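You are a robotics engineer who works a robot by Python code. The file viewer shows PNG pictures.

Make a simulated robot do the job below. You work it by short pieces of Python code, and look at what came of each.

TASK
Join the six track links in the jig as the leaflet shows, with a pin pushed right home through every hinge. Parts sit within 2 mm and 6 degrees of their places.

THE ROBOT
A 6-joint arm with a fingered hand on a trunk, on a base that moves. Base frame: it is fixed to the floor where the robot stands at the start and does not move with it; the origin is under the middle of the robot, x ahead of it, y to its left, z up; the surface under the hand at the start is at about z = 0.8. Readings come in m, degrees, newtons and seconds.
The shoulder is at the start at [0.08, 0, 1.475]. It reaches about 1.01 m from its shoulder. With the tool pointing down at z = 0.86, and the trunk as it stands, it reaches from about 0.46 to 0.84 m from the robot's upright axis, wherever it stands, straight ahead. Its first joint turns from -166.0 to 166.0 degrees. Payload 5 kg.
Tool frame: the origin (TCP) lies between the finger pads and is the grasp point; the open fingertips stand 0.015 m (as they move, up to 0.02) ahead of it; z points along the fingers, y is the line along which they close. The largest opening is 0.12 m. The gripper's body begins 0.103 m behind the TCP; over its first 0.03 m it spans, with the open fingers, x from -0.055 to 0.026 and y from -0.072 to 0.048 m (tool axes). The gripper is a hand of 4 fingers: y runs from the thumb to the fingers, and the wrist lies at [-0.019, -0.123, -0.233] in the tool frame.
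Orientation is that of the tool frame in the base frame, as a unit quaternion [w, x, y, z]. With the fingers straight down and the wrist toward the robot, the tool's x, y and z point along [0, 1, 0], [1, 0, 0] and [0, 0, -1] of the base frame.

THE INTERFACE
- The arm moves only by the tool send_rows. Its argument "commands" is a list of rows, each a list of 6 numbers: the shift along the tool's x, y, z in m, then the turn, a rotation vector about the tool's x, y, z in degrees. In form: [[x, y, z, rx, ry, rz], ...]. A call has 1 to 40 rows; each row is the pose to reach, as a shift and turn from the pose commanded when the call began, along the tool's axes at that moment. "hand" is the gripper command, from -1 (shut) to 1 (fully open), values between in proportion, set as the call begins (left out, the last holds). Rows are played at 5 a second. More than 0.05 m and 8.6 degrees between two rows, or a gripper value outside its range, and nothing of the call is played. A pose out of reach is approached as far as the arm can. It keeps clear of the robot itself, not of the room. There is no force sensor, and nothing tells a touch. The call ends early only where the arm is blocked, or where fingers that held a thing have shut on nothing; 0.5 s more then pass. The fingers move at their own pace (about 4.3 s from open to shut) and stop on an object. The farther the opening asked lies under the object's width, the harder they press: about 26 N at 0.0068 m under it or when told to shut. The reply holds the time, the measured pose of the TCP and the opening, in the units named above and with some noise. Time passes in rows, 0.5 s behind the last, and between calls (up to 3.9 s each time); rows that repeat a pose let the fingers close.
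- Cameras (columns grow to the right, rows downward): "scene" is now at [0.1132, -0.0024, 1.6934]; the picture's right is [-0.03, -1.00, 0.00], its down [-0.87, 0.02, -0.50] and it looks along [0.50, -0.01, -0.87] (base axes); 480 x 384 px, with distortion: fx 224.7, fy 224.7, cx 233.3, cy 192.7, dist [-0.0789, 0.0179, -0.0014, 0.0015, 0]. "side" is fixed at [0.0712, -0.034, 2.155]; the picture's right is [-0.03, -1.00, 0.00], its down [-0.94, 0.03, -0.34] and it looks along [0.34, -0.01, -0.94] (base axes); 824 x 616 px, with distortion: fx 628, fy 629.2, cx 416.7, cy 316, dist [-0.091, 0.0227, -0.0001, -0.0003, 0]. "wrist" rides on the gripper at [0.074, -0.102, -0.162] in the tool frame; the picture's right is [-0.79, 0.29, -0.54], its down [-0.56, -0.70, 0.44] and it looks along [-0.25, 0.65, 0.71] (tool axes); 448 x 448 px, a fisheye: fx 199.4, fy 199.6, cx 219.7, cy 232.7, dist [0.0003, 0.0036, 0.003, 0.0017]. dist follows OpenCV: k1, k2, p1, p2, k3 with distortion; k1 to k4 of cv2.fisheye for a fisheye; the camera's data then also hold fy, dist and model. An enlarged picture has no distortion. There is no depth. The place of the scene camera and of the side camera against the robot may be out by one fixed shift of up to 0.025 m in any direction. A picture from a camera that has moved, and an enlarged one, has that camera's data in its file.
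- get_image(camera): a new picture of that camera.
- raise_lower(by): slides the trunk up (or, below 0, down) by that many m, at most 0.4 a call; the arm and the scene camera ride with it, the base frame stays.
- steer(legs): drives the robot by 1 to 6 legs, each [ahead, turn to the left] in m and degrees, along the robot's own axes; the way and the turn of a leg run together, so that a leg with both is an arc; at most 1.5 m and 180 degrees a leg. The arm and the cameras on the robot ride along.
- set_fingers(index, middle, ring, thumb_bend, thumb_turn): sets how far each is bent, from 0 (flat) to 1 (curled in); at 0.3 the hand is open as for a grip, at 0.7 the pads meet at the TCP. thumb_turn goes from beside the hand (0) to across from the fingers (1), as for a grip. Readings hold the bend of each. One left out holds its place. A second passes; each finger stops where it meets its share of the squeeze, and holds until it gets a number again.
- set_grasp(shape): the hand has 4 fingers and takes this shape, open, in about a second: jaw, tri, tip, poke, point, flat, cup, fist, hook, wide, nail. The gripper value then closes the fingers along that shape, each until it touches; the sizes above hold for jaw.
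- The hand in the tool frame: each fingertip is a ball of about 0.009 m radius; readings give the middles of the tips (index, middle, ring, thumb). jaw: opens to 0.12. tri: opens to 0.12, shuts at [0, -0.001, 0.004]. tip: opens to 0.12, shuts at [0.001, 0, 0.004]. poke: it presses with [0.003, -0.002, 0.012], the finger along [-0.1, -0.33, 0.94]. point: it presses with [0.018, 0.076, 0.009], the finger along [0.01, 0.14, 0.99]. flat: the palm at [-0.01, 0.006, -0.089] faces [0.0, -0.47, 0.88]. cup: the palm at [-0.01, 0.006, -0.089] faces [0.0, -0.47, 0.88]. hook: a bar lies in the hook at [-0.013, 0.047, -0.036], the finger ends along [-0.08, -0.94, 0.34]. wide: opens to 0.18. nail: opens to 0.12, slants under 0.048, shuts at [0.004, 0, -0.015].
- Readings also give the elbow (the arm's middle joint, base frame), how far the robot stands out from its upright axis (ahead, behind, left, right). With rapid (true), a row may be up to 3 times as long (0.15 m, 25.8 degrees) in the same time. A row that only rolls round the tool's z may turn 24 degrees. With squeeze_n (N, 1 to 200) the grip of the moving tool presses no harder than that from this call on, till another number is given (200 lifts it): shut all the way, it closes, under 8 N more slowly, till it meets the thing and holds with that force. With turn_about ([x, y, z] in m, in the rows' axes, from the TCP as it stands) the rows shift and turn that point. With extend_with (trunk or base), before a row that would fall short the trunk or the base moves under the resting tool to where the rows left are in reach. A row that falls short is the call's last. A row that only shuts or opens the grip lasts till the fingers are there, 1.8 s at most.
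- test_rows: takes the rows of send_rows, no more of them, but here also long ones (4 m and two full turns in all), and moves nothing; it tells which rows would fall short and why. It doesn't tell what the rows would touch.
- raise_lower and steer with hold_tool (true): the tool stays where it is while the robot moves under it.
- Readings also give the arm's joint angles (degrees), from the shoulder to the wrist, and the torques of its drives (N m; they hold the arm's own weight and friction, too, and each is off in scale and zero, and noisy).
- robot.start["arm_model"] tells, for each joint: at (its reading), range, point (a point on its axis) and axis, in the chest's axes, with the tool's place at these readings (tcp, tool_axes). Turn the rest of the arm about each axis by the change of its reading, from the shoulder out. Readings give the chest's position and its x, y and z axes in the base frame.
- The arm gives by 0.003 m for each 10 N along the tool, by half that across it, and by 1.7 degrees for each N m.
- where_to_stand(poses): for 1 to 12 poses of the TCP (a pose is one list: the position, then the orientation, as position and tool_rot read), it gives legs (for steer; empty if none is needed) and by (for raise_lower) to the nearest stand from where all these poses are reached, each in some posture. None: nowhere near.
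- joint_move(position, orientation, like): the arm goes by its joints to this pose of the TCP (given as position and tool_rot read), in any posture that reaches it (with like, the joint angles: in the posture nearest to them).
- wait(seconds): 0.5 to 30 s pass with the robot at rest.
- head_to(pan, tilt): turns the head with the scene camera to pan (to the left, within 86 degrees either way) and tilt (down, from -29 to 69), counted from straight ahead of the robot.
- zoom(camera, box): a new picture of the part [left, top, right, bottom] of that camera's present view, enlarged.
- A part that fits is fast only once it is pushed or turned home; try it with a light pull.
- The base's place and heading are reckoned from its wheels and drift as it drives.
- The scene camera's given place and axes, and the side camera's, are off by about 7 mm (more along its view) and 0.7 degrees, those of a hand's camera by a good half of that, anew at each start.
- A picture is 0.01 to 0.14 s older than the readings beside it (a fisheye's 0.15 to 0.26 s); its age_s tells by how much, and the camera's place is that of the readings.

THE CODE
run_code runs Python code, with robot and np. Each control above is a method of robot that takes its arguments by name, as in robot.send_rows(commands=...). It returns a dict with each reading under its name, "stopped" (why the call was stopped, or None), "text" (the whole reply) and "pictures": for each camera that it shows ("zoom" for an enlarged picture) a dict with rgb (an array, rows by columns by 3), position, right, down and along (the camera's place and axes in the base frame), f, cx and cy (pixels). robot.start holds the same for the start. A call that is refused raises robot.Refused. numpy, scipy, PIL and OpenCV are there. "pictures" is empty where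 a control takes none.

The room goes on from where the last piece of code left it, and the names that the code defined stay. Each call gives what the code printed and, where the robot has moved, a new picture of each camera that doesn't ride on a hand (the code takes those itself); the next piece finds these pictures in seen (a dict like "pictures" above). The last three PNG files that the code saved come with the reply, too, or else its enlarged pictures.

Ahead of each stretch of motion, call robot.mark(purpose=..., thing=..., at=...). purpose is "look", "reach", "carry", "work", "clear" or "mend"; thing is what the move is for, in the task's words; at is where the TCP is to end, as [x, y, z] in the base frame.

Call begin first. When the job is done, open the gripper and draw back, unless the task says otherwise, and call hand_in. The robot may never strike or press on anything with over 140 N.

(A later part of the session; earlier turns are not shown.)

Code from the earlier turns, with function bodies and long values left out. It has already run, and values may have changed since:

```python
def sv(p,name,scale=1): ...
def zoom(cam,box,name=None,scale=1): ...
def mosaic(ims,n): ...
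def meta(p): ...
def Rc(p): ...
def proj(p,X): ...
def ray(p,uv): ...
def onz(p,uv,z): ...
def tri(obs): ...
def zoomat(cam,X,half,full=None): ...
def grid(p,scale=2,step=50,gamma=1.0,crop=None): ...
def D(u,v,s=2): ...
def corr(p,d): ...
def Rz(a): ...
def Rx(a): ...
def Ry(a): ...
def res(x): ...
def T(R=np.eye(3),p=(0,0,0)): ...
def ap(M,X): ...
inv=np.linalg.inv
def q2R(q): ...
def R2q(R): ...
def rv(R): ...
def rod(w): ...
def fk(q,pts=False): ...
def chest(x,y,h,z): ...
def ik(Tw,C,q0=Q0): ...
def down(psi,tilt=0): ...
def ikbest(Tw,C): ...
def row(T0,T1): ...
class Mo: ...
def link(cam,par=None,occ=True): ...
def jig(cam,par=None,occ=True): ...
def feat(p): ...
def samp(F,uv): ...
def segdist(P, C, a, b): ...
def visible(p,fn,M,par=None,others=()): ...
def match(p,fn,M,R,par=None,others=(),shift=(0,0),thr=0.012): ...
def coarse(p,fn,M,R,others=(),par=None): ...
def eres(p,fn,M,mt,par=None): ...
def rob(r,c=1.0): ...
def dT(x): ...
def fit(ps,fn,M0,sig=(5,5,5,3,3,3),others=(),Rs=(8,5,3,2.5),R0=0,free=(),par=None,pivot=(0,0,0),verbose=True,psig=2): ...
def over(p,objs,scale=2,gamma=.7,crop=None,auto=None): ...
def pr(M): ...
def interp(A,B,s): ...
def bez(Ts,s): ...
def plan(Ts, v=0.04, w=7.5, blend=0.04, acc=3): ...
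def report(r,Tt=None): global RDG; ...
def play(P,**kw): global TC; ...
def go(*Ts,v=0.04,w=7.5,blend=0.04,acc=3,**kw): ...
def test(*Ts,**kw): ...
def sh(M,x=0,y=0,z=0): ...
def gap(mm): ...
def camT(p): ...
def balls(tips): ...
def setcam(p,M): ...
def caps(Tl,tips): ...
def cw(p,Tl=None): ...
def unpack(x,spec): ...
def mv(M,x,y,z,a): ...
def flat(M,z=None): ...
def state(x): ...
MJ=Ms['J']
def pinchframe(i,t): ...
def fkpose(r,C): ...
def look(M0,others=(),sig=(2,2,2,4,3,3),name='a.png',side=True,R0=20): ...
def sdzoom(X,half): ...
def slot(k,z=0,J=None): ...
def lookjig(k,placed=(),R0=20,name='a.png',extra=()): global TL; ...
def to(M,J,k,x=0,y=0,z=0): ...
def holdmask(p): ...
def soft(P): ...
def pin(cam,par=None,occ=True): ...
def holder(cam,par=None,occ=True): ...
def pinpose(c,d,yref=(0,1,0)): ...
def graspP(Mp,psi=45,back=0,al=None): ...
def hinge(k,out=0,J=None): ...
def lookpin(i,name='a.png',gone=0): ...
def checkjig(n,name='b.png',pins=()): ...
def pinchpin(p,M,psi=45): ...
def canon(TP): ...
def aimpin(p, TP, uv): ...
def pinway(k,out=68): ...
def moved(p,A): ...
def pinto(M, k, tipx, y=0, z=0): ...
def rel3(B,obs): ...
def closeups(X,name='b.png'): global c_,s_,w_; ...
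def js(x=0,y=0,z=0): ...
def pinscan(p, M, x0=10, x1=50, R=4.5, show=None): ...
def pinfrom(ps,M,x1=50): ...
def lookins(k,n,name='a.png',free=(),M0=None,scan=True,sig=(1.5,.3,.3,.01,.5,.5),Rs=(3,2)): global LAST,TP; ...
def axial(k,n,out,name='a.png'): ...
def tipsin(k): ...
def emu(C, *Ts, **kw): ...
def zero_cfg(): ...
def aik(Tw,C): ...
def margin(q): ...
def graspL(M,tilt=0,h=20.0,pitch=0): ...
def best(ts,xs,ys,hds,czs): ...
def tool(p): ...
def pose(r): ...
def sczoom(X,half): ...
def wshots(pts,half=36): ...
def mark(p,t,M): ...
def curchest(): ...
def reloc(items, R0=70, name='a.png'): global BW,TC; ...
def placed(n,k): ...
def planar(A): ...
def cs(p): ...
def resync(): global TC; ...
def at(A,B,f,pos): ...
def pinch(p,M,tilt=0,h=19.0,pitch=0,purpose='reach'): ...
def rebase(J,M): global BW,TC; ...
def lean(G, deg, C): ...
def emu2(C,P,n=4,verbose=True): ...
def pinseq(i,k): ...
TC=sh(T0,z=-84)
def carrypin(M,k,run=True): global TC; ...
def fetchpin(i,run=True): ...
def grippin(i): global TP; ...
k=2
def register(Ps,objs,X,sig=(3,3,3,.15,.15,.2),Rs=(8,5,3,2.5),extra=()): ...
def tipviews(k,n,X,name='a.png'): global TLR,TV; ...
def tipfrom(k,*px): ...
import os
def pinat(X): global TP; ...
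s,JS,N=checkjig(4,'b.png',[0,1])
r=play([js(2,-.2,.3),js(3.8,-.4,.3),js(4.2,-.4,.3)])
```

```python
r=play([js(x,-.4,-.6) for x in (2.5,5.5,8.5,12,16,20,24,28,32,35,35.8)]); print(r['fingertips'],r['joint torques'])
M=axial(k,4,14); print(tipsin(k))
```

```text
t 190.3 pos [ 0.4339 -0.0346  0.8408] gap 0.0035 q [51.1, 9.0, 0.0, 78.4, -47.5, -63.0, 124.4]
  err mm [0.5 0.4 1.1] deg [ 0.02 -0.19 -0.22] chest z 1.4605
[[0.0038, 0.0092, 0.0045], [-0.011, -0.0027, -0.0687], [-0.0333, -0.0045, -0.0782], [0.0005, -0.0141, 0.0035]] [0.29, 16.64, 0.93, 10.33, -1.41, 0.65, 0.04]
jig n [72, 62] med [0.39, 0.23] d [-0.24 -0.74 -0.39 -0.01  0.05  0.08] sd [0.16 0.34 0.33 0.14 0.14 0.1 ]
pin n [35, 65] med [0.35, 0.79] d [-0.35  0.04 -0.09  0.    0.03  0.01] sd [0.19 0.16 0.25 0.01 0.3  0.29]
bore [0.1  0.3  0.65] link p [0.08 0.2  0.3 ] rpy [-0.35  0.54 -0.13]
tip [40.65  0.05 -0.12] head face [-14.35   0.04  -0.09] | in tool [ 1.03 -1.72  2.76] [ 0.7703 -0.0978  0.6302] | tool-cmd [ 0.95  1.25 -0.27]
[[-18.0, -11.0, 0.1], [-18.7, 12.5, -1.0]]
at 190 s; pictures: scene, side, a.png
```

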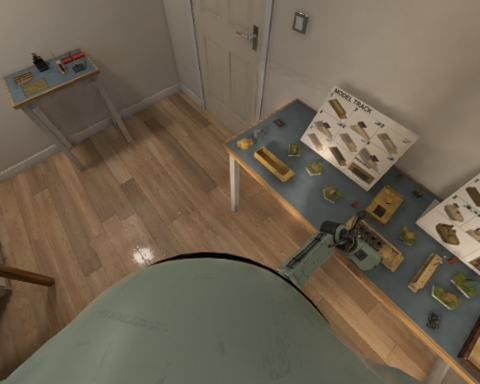

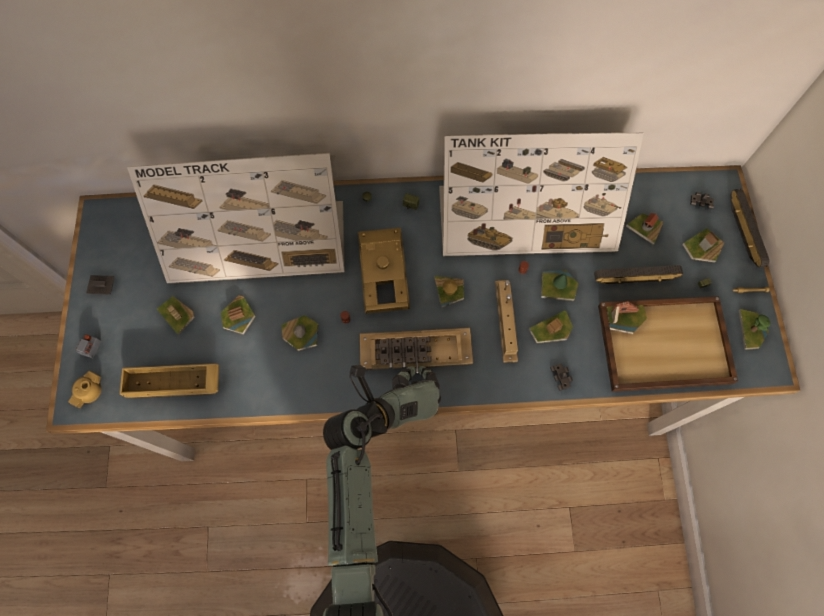

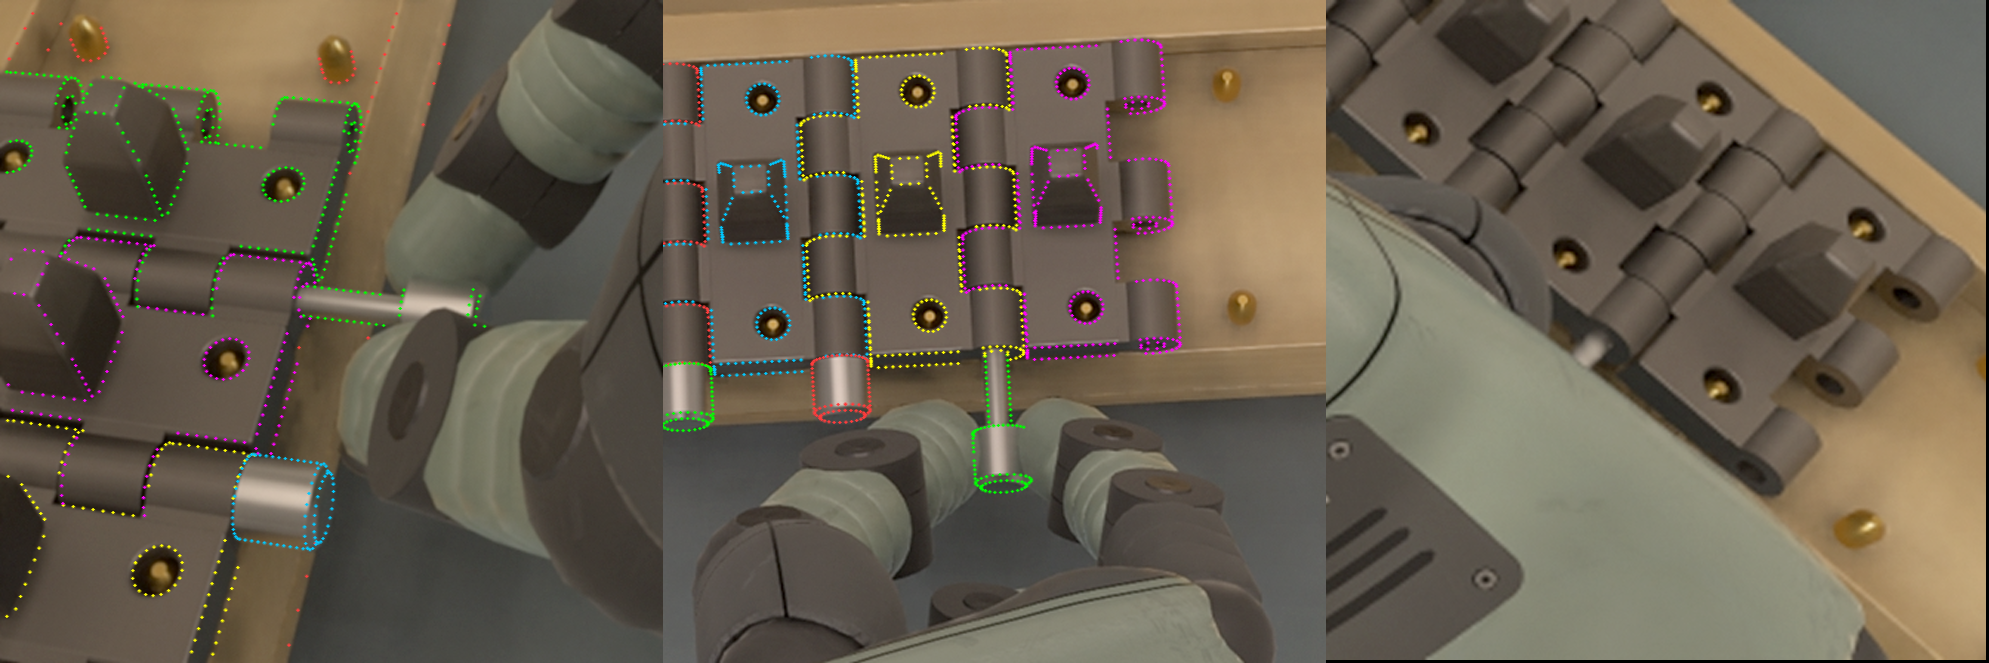

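```python
r=play([TC],hand=gap(17)); print(r['fingertips'])
go(js(-17.5,0,0.3),v=.012,acc=1)
r=play([TC],hand=-1); print(r['fingertips'],r['joint torques'])
M=axial(k,4,14.3,name='b.png'); t=np.array(tipsin(k)); print(t)
dy=float(np.clip(-t[:,1].mean()+.1,-1.5,1.5)); dz=float(np.clip(-t[:,2].mean()*.6,-1,1))
dx=-17.8-t[:,0].mean()
r=play([js(x*dx/18,dy,dz) for x in (3.5,8,12,15,17.5,18)]); print(r['fingertips'],r['joint torques'])
M=axial(k,4,1.5); print(tipsin(k)); closeups(hinge(k,-2)[:3,3])
```

```text
t 191.8 pos [ 0.4338 -0.0347  0.8406] gap 0.0196 q [51.1, 9.0, 0.0, 78.3, -47.5, -63.0, 124.4]
  err mm [0.4 0.3 0.9] deg [ 0.02 -0.19 -0.22] chest z 1.4605
[[0.002, 0.0184, 0.0046], [-0.0126, -0.0041, -0.0573], [-0.0329, -0.0085, -0.0658], [-0.0001, -0.0211, 0.0031]]
t 192.6 pos [ 0.4161 -0.0352  0.8421] gap 0.0154 q [51.0, 6.2, 0.0, 82.0, -47.1, -63.6, 123.7]
  err mm [0.2 0.7 2.1] deg [ 0.02 -0.19 -0.22] chest z 1.4605
t 193.7 pos [ 0.4171 -0.0358  0.8419] gap 0.0000 q [51.0, 6.3, 0.0, 81.8, -47.2, -63.6, 123.8]
  err mm [1.2 0.1 1.9] deg [ 0.02 -0.19 -0.22] chest z 1.4605
[[0.0035, 0.0063, 0.005], [-0.0126, -0.0048, -0.0585], [-0.0326, -0.0073, -0.0693], [-0.0001, -0.007, 0.0033]] [-0.02, 14.61, 0.82, 10.22, -1.41, 0.46, -0.04]
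jig n [92, 80] med [0.39, 0.21] d [-0.83 -0.83 -0.46  0.01  0.09 -0.02] sd [0.18 0.32 0.31 0.14 0.13 0.1 ]
pin n [93, 106] med [0.33, 0.24] d [-0.2   0.59 -0.05  0.   -0.04 -0.  ] sd [0.1  0.09 0.19 0.01 0.29 0.27]
bore [-0.1   0.34  0.52] link p [-0.07  0.23  0.37] rpy [-0.    0.31 -0.21]
tip [40.5   0.59 -0.01] head face [-14.5    0.59  -0.04] | in tool [ 1.03 -1.72  2.76] [ 0.7703 -0.0978  0.6302] | tool-cmd [ 1.    0.74 -0.21]
[[-35.   -8.6  -0.1]
 [-37.5   5.   -0.9]]
t 195.4 pos [ 0.4347 -0.0327  0.8417] gap 0.0000 q [50.9, 9.1, 0.0, 78.3, -47.5, -63.3, 124.5]
  err mm [0.5 0.7 1.4] deg [ 0.06 -0.19 -0.32] chest z 1.4605
[[0.0046, 0.0065, 0.0062], [-0.0111, -0.0045, -0.0604], [-0.033, -0.0086, -0.0707], [0.0003, -0.008, 0.0032]] [-1.56, 16.76, 1.07, 10.52, -1.36, 0.83, 0.02]
jig n [79, 66] med [0.36, 0.18] d [-1.97 -0.23  0.07  0.01  0.03  0.05] sd [0.16 0.34 0.31 0.14 0.14 0.1 ]
pin n [39, 66] med [0.25, 0.38] d [ 1.6   0.56 -0.14  0.    0.01  0.02] sd [0.11 0.12 0.23 0.01 0.3  0.3 ]
bore [-0.02  0.37  0.4 ] link p [0.01 0.27 0.25] rpy [-0.07  0.28 -0.21]
tip [55.1   0.57 -0.16] head face [ 0.1   0.56 -0.14] | in tool [ 1.03 -1.72  2.76] [ 0.7703 -0.0978  0.6302] | tool-cmd [ 0.59  0.59 -0.  ]
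[[-15.4, -7.6, 0.2], [-19.1, 7.3, -0.1]]
at 195 s; pictures: scene, side, a.png, b.png
```

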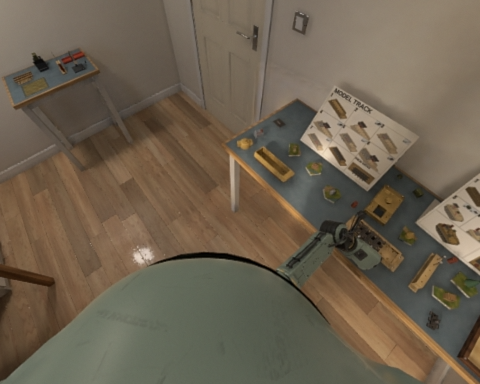

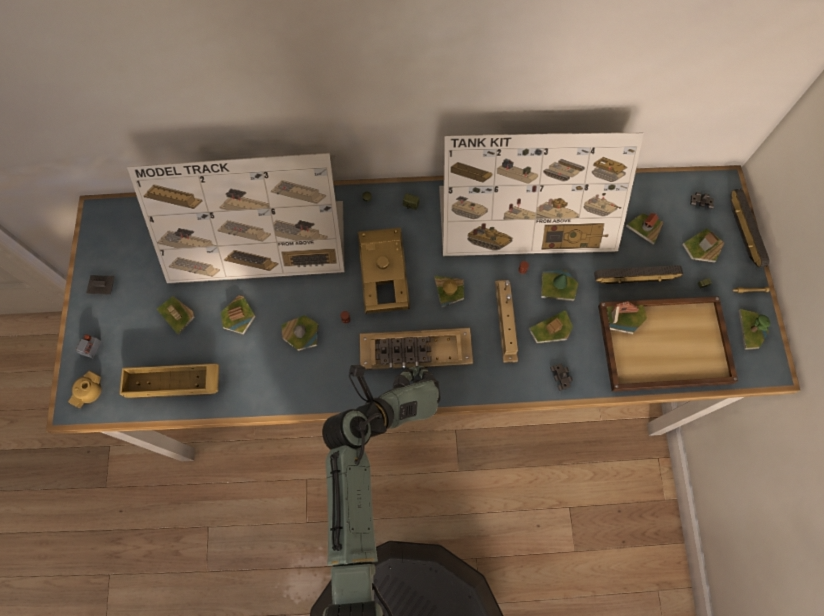

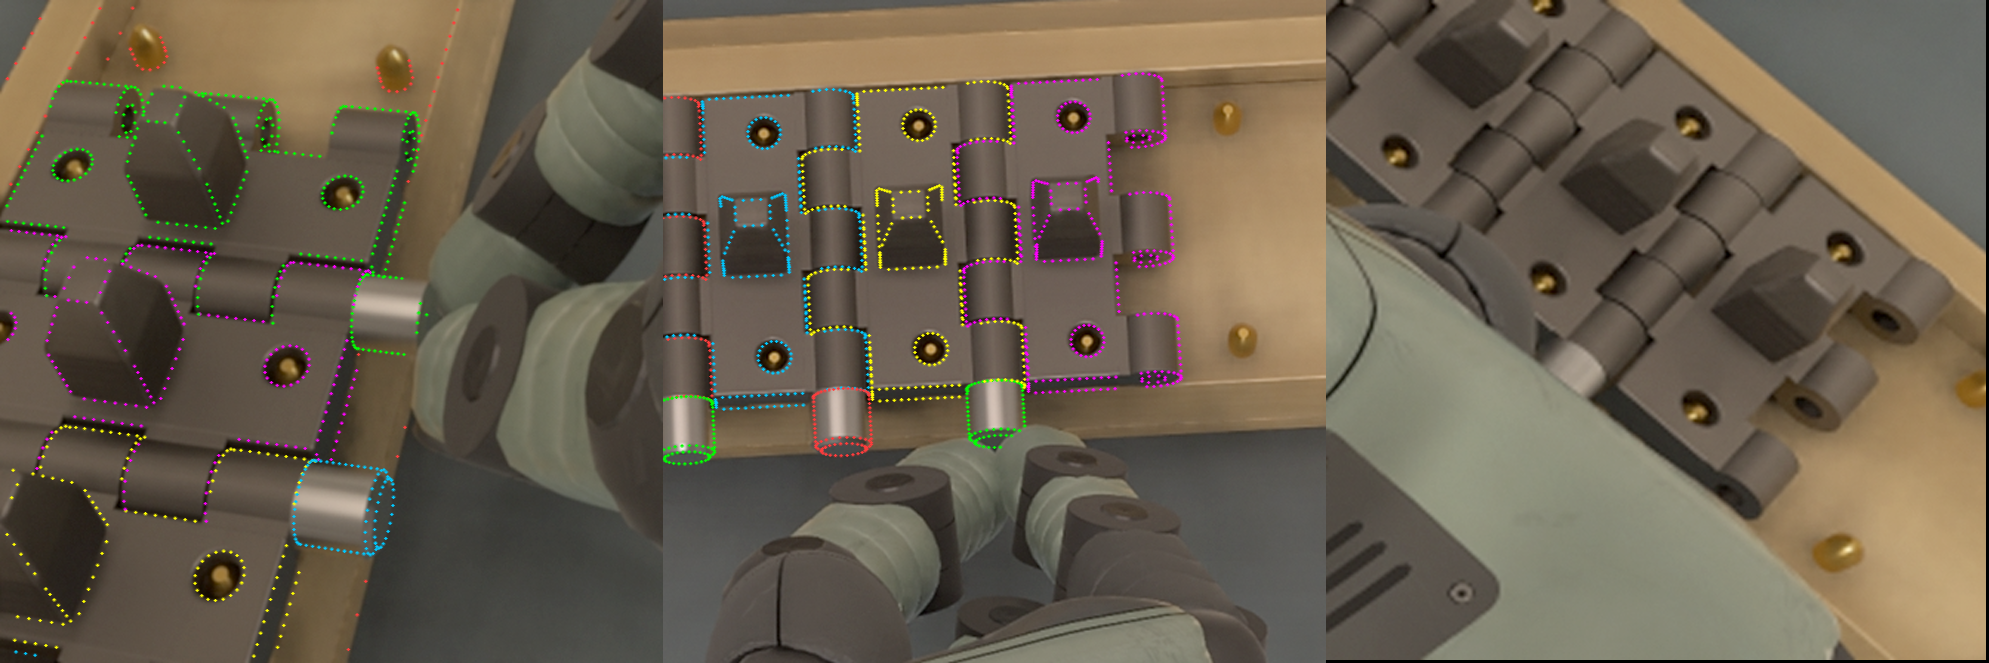

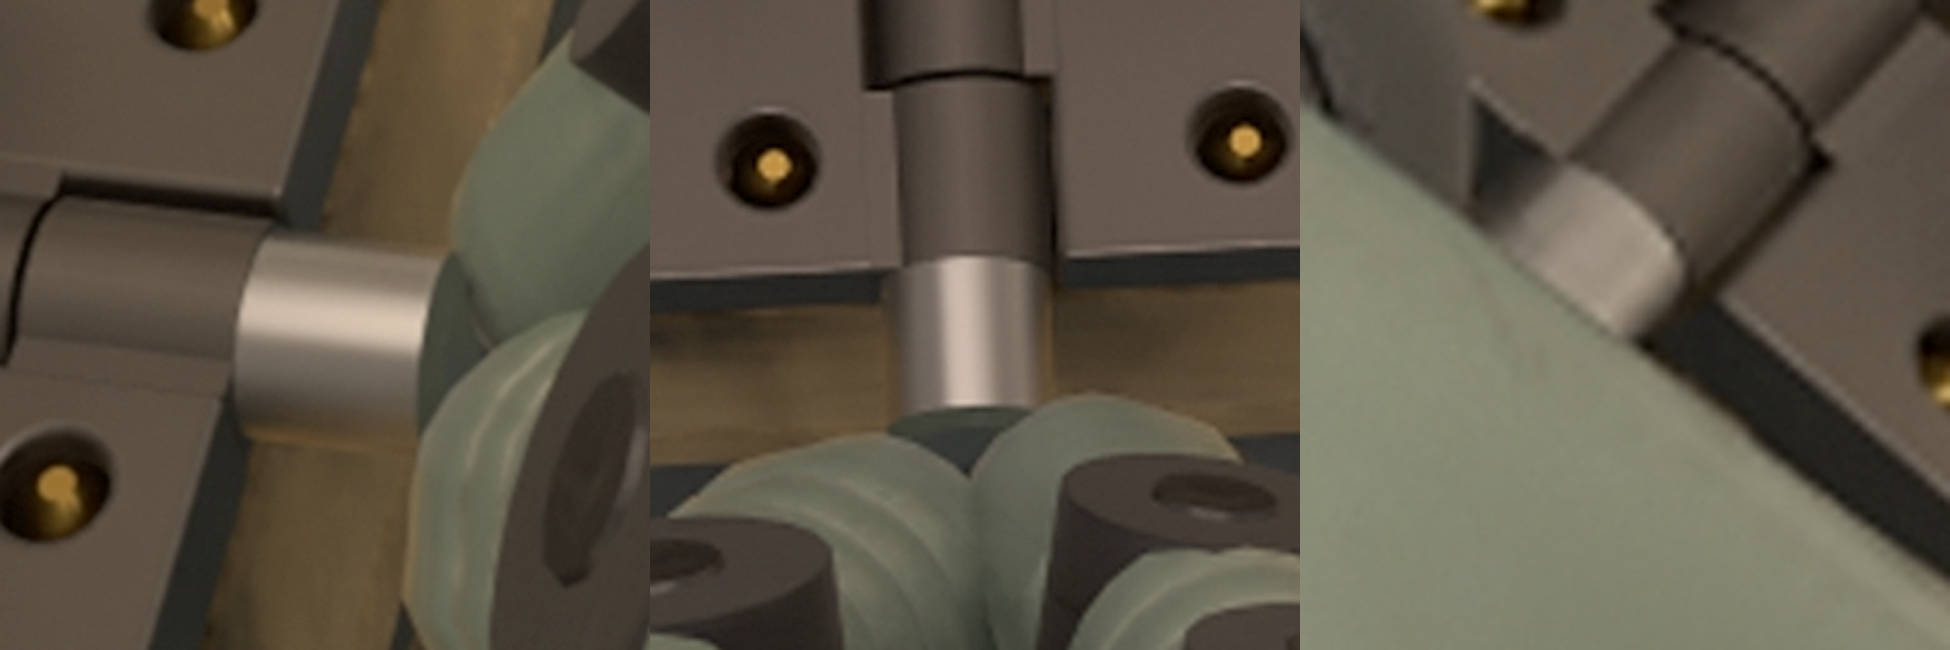

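```python
r=play([js(2.5),js(4.5),js(6),js(6.2)]); print(r['fingertips'],r['joint torques'])
r=play([js(-3.5,-.5,0),js(-6.5,-1.2,0)]); 
r=play([TC],hand=gap(13)); print(r['fingertips'],r['joint torques'])
M=axial(k,4,0.2); print(tipsin(k)); closeups(hinge(k,0)[:3,3])
```

```text
t 196.5 pos [ 0.4371 -0.0333  0.8417] gap 0.0000 q [50.9, 9.7, 0.0, 77.5, -47.5, -63.3, 124.6]
  err mm [-3.3 -0.1  1.4] deg [ 0.02 -0.19 -0.22] chest z 1.4598
[[0.0034, 0.0075, 0.0053], [-0.0117, -0.0043, -0.0632], [-0.0331, -0.0066, -0.0725], [-0.0027, -0.0058, 0.0041]] [-1.13, 20.84, 0.95, 10.73, -1.2, 1.9, 0.14]
t 197.4 pos [ 0.4355 -0.0339  0.8418] gap 0.0000 q [51.0, 9.1, 0.0, 78.3, -47.5, -63.1, 124.5]
  err mm [1.5 0.7 1.5] deg [ 0.13 -0.3  -0.18] chest z 1.4604
t 198.3 pos [ 0.4354 -0.0343  0.8416] gap 0.0117 q [51.0, 9.1, 0.0, 78.3, -47.4, -63.1, 124.4]
  err mm [1.4 0.3 1.3] deg [ 0.13 -0.3  -0.18] chest z 1.4604
[[0.003, 0.016, 0.0047], [-0.0117, -0.004, -0.0551], [-0.0323, -0.0089, -0.0659], [0.0008, -0.0156, 0.0038]] [-0.37, 15.54, 1.1, 10.57, -1.41, 0.43, 0.0]
jig n [70, 53] med [0.35, 0.13] d [-0.24 -0.5   0.74  0.    0.03  0.04] sd [0.18 0.35 0.34 0.14 0.14 0.1 ]
pin n [54, 61] med [0.31, 0.35] d [ 0.5   0.55 -0.15 -0.    0.01 -0.01] sd [0.13 0.12 0.22 0.01 0.3  0.3 ]
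bore [0.04 0.33 0.47] link p [0.03 0.3  0.34] rpy [-0.05  0.24 -0.05]
tip [55.3   0.53 -0.15] head face [ 0.3   0.55 -0.15] | in tool [ 1.03 -1.72  2.76] [ 0.7703 -0.0978  0.6302] | tool-cmd [ 1.46  1.18 -0.3 ]
[[-18.0, -17.5, -0.1], [-17.0, 14.2, -0.4]]
at 198 s; pictures: scene, side, a.png, b.png
```

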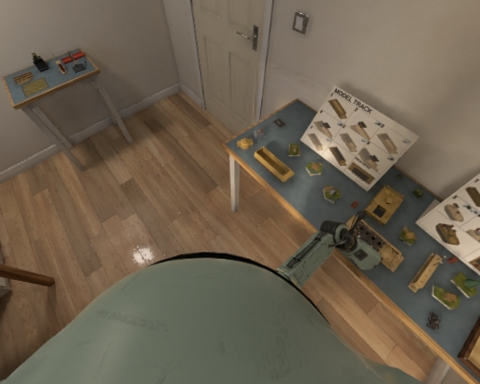

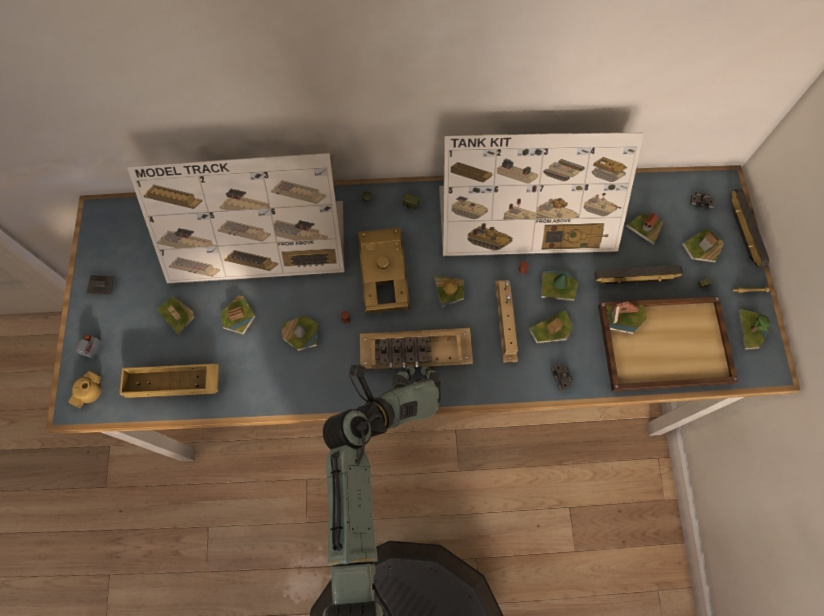

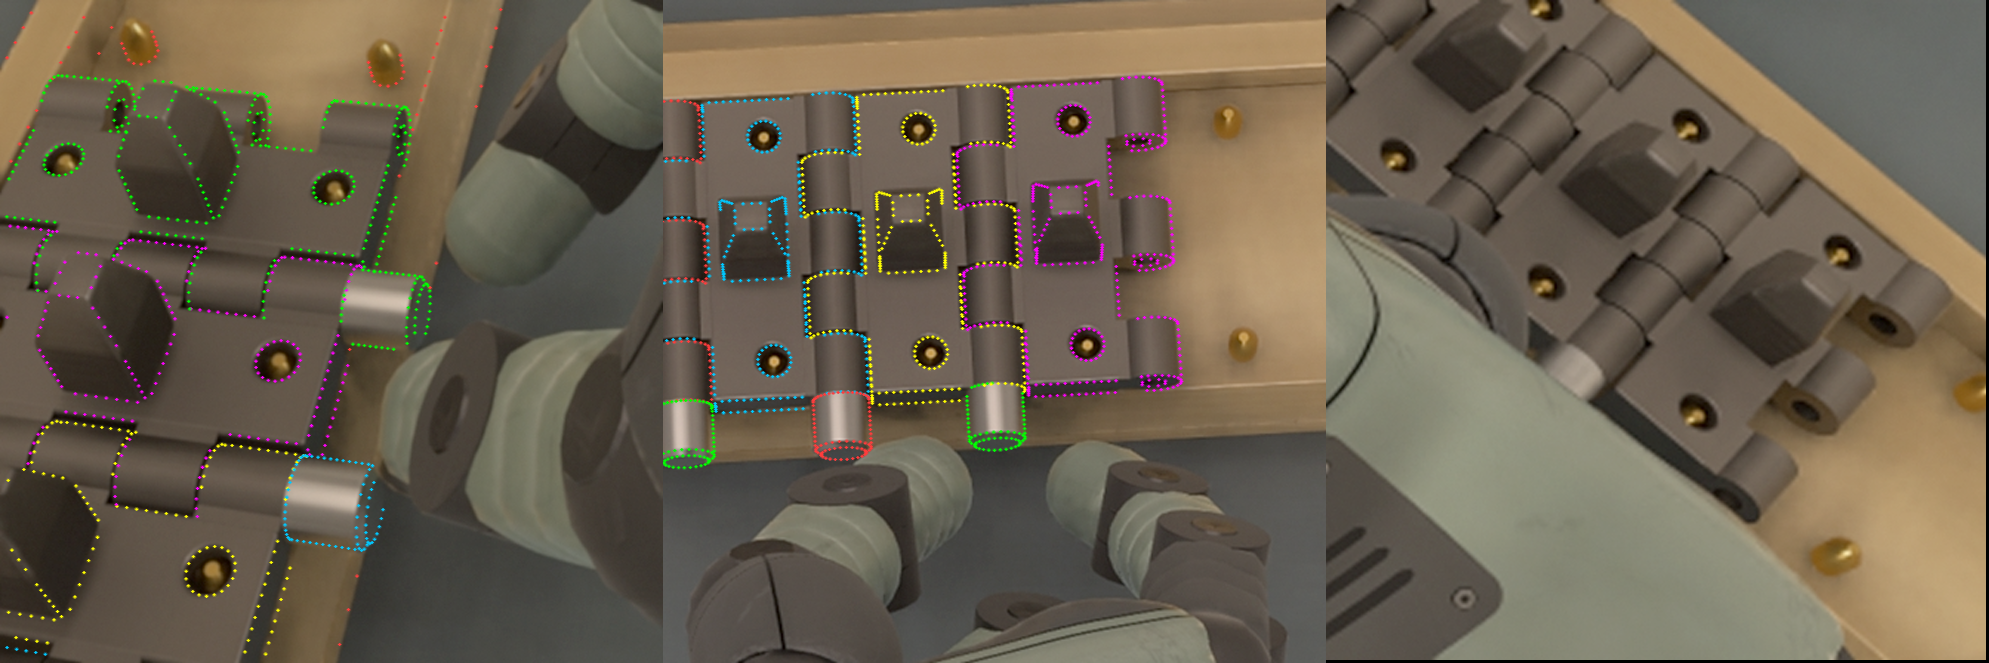

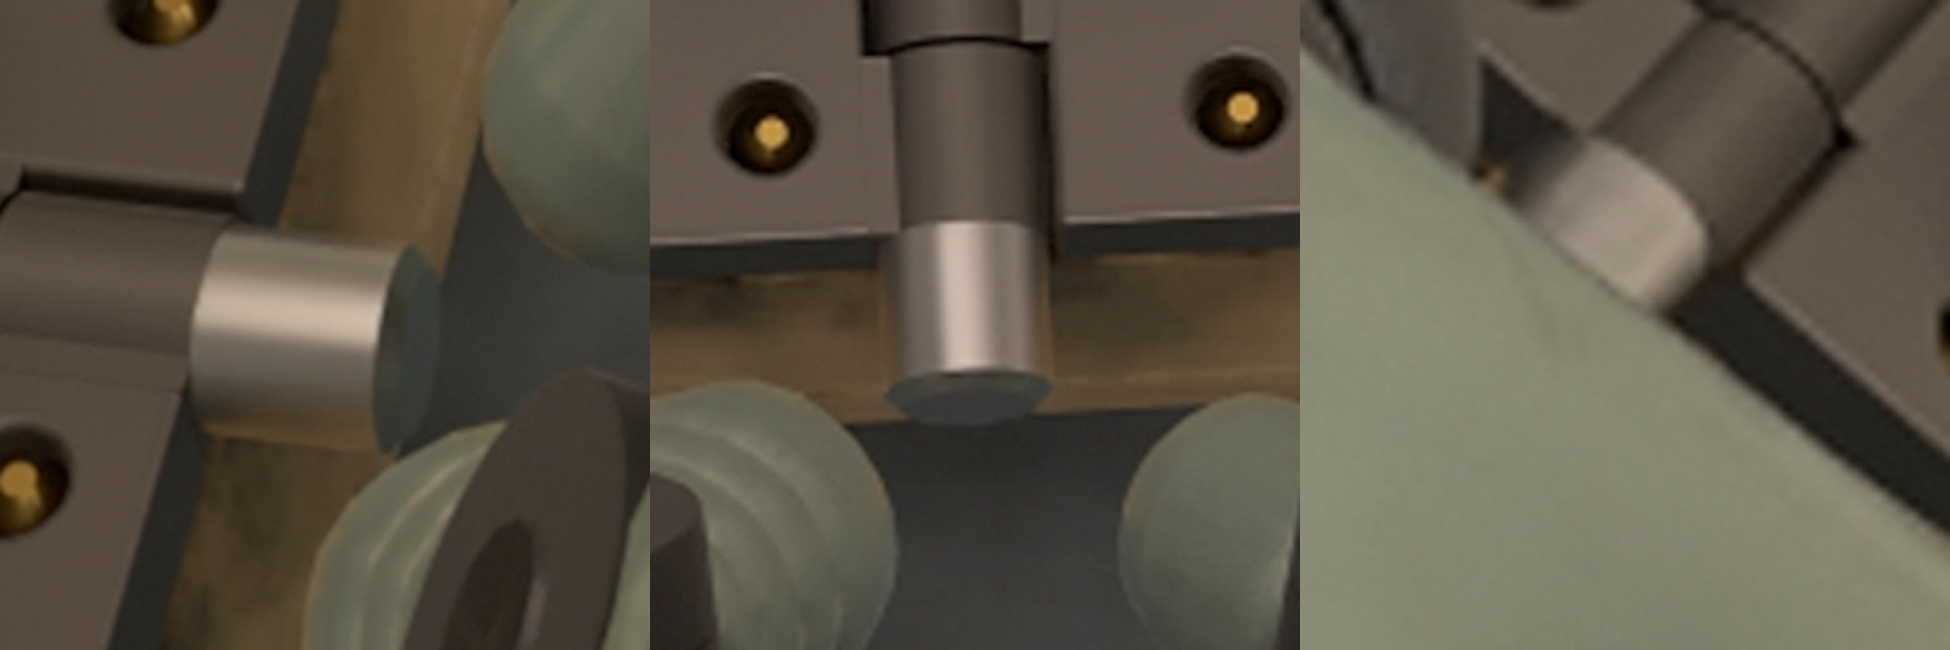

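```python
r=play([js(2,.5,.3),js(6,.5,.5),js(9.3,.5,.5),js(9.8,.5,.5)]); print(r['fingertips'],r['joint torques'])
r=play([js(0,.6,0)],hand=-1,squeeze_n=5); print(r['fingertips'],r['joint torques'])
M=axial(k,4,0.2); print(tipsin(k)); closeups(hinge(k,0)[:3,3])
```

```text
t 199.6 pos [ 0.4435 -0.0341  0.8423] gap 0.0139 q [51.1, 10.4, 0.0, 76.7, -47.5, -62.9, 124.5]
  err mm [-0.3 -0.5  1.5] deg [ 0.14 -0.09 -0.18] chest z 1.4604
[[0.003, 0.016, 0.0047], [-0.0117, -0.004, -0.0551], [-0.0323, -0.0089, -0.0659], [-0.0005, -0.0145, 0.0031]] [-1.21, 18.15, 1.2, 11.16, -1.09, 1.39, 0.1]
t 200.8 pos [ 0.4449 -0.0324  0.8426] gap 0.0075 q [51.0, 10.4, 0.0, 76.7, -47.5, -63.0, 124.6]
  err mm [1.2 0.6 1.8] deg [ 0.13 -0.19 -0.18] chest z 1.4604
[[0.0025, 0.0113, 0.0051], [-0.0118, -0.0043, -0.0601], [-0.0332, -0.008, -0.0701], [-0.0009, -0.013, 0.0032]] [-1.2, 18.34, 1.0, 10.95, -1.42, 1.13, 0.09]
jig n [49, 35] med [0.28, 0.19] d [ 0.22 -0.74  0.96  0.    0.    0.01] sd [0.28 0.48 0.5  0.14 0.15 0.13]
pin n [15, 46] med [0.54, 0.56] d [ 0.61  0.06 -0.02  0.    0.   -0.  ] sd [0.14 0.2  0.3  0.01 0.3  0.3 ]
bore [0.08 0.33 0.19] link p [0.07 0.3  0.05] rpy [-0.36  0.11 -0.01]
tip [55.41  0.06 -0.02] head face [ 0.41  0.06 -0.02] | in tool [ 1.03 -1.72  2.76] [ 0.7703 -0.0978  0.6302] | tool-cmd [-0.03  0.78  0.17]
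[[-9.3, -12.1, 0.3], [-10.6, 12.5, -0.1]]
at 201 s; pictures: scene, side, a.png, b.png
```

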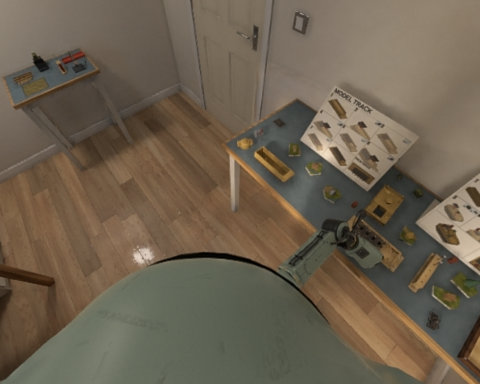

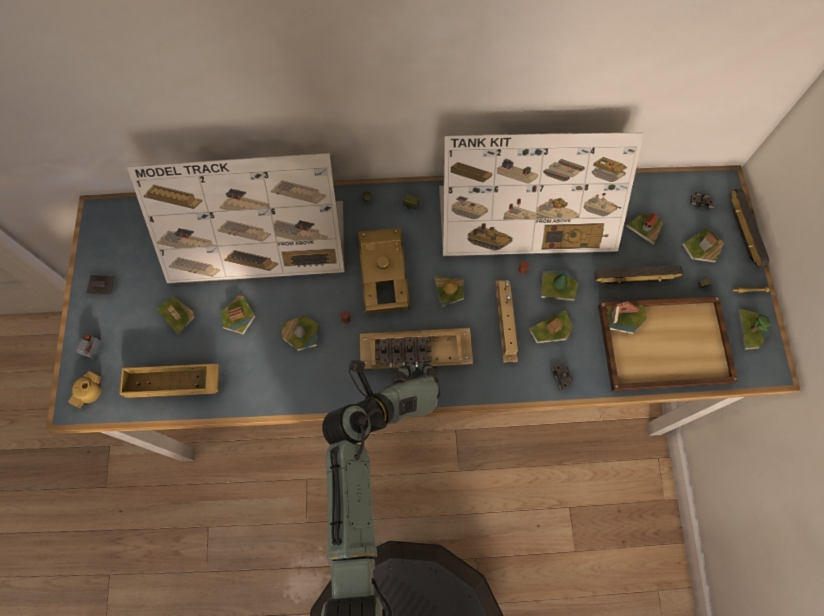

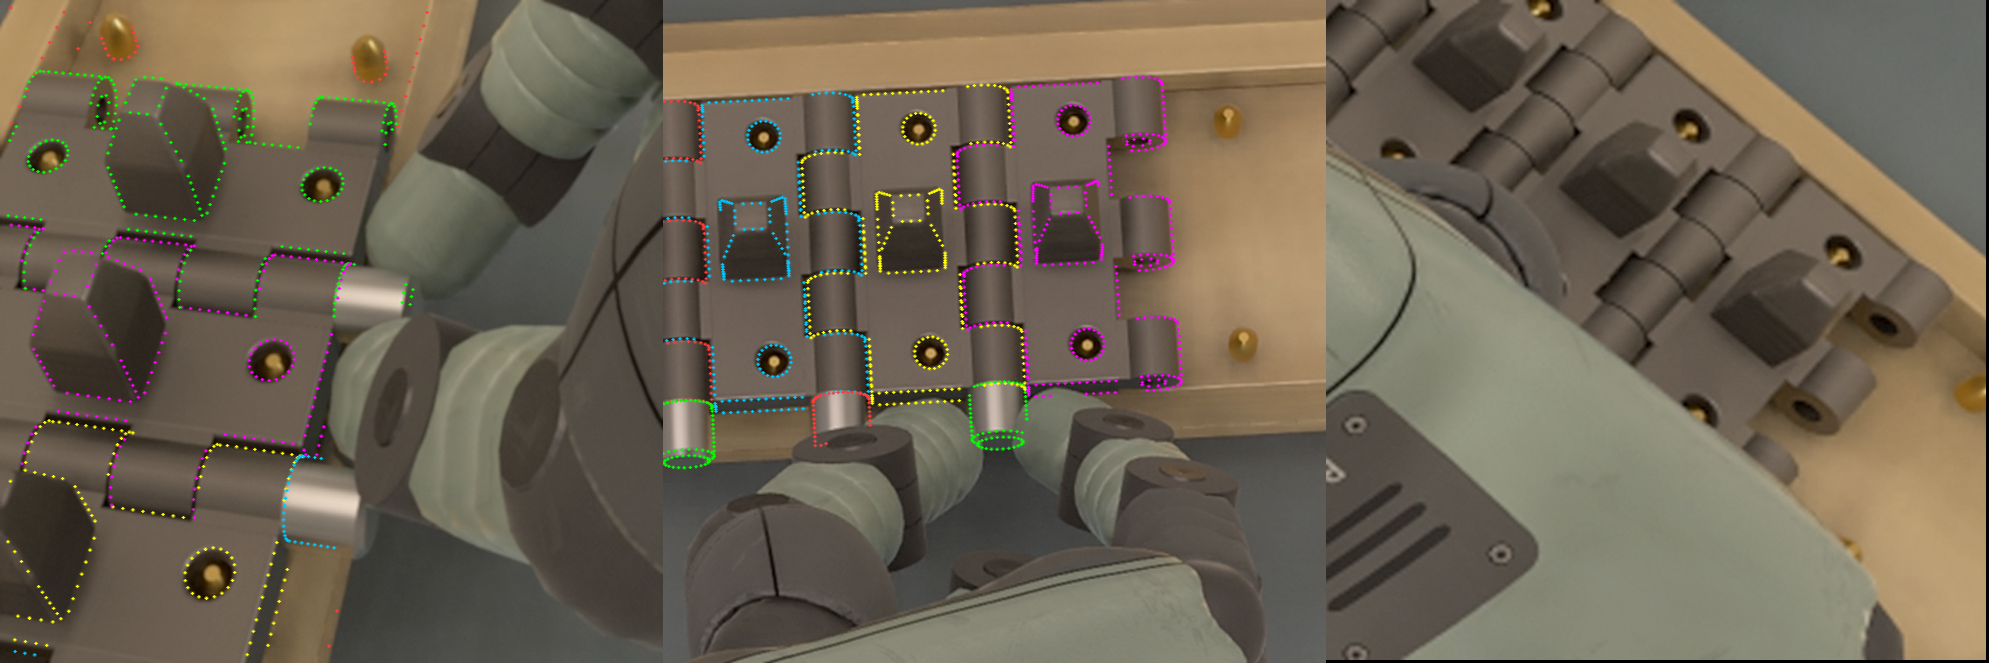

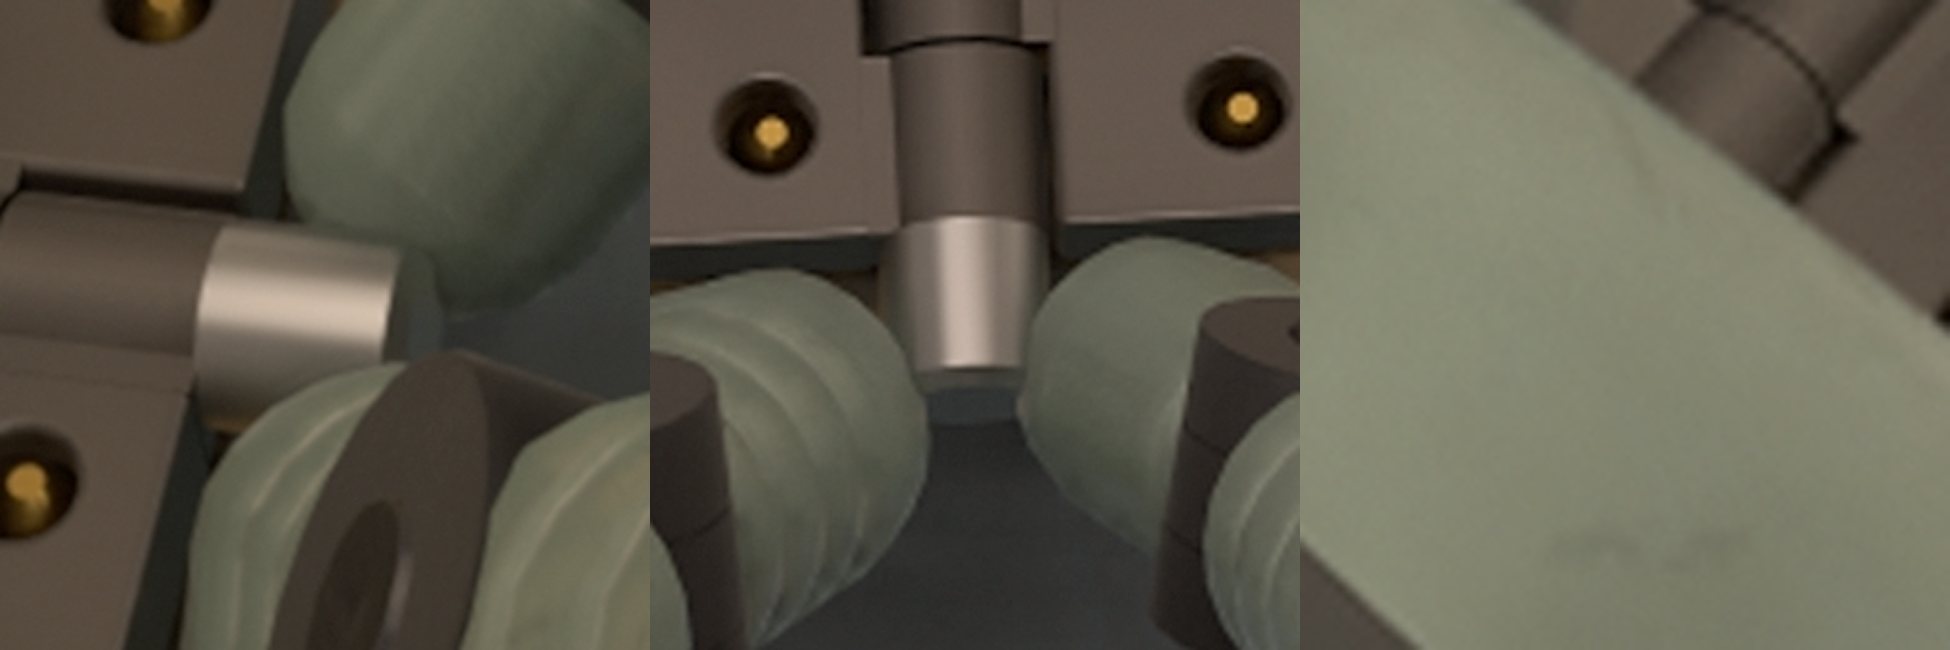

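```python
r=play([js(-1.5),js(-3),js(-3.3)]); print(r['fingertips'],r['joint torques'])
M=axial(k,4,0.3); print(tipsin(k)); closeups(hinge(k,0)[:3,3])
```

```text
t 201.8 pos [ 0.4413 -0.032   0.8418] gap 0.0054 q [51.0, 10.0, 0.0, 77.2, -47.5, -63.0, 124.6]
  err mm [0.9 1.2 1. ] deg [ 0.13 -0.19 -0.18] chest z 1.4604
[[0.0019, 0.0107, 0.0055], [-0.0104, -0.004, -0.065], [-0.0328, -0.0071, -0.073], [-0.0009, -0.0143, 0.0025]] [-0.57, 16.41, 1.22, 10.41, -1.38, 0.58, 0.01]
jig n [64, 54] med [0.44, 0.22] d [-0.34 -0.52  0.92  0.02  0.01 -0.01] sd [0.16 0.37 0.34 0.14 0.14 0.1 ]
pin n [34, 65] med [1.06, 0.99] d [ 0.22  0.49 -0.14  0.    0.    0.02] sd [0.14 0.18 0.28 0.01 0.3  0.3 ]
bore [0.04 0.36 0.24] link p [0.12 0.16 0.14] rpy [-0.08  0.17 -0.4 ]
tip [54.92  0.51 -0.15] head face [-0.08  0.49 -0.14] | in tool [ 1.03 -1.72  2.76] [ 0.7703 -0.0978  0.6302] | tool-cmd [ 1.62  0.64 -0.42]
[[-11.1, -11.6, -0.9], [-12.6, 13.7, -0.2]]
at 202 s; pictures: scene, side, a.png, b.png
```

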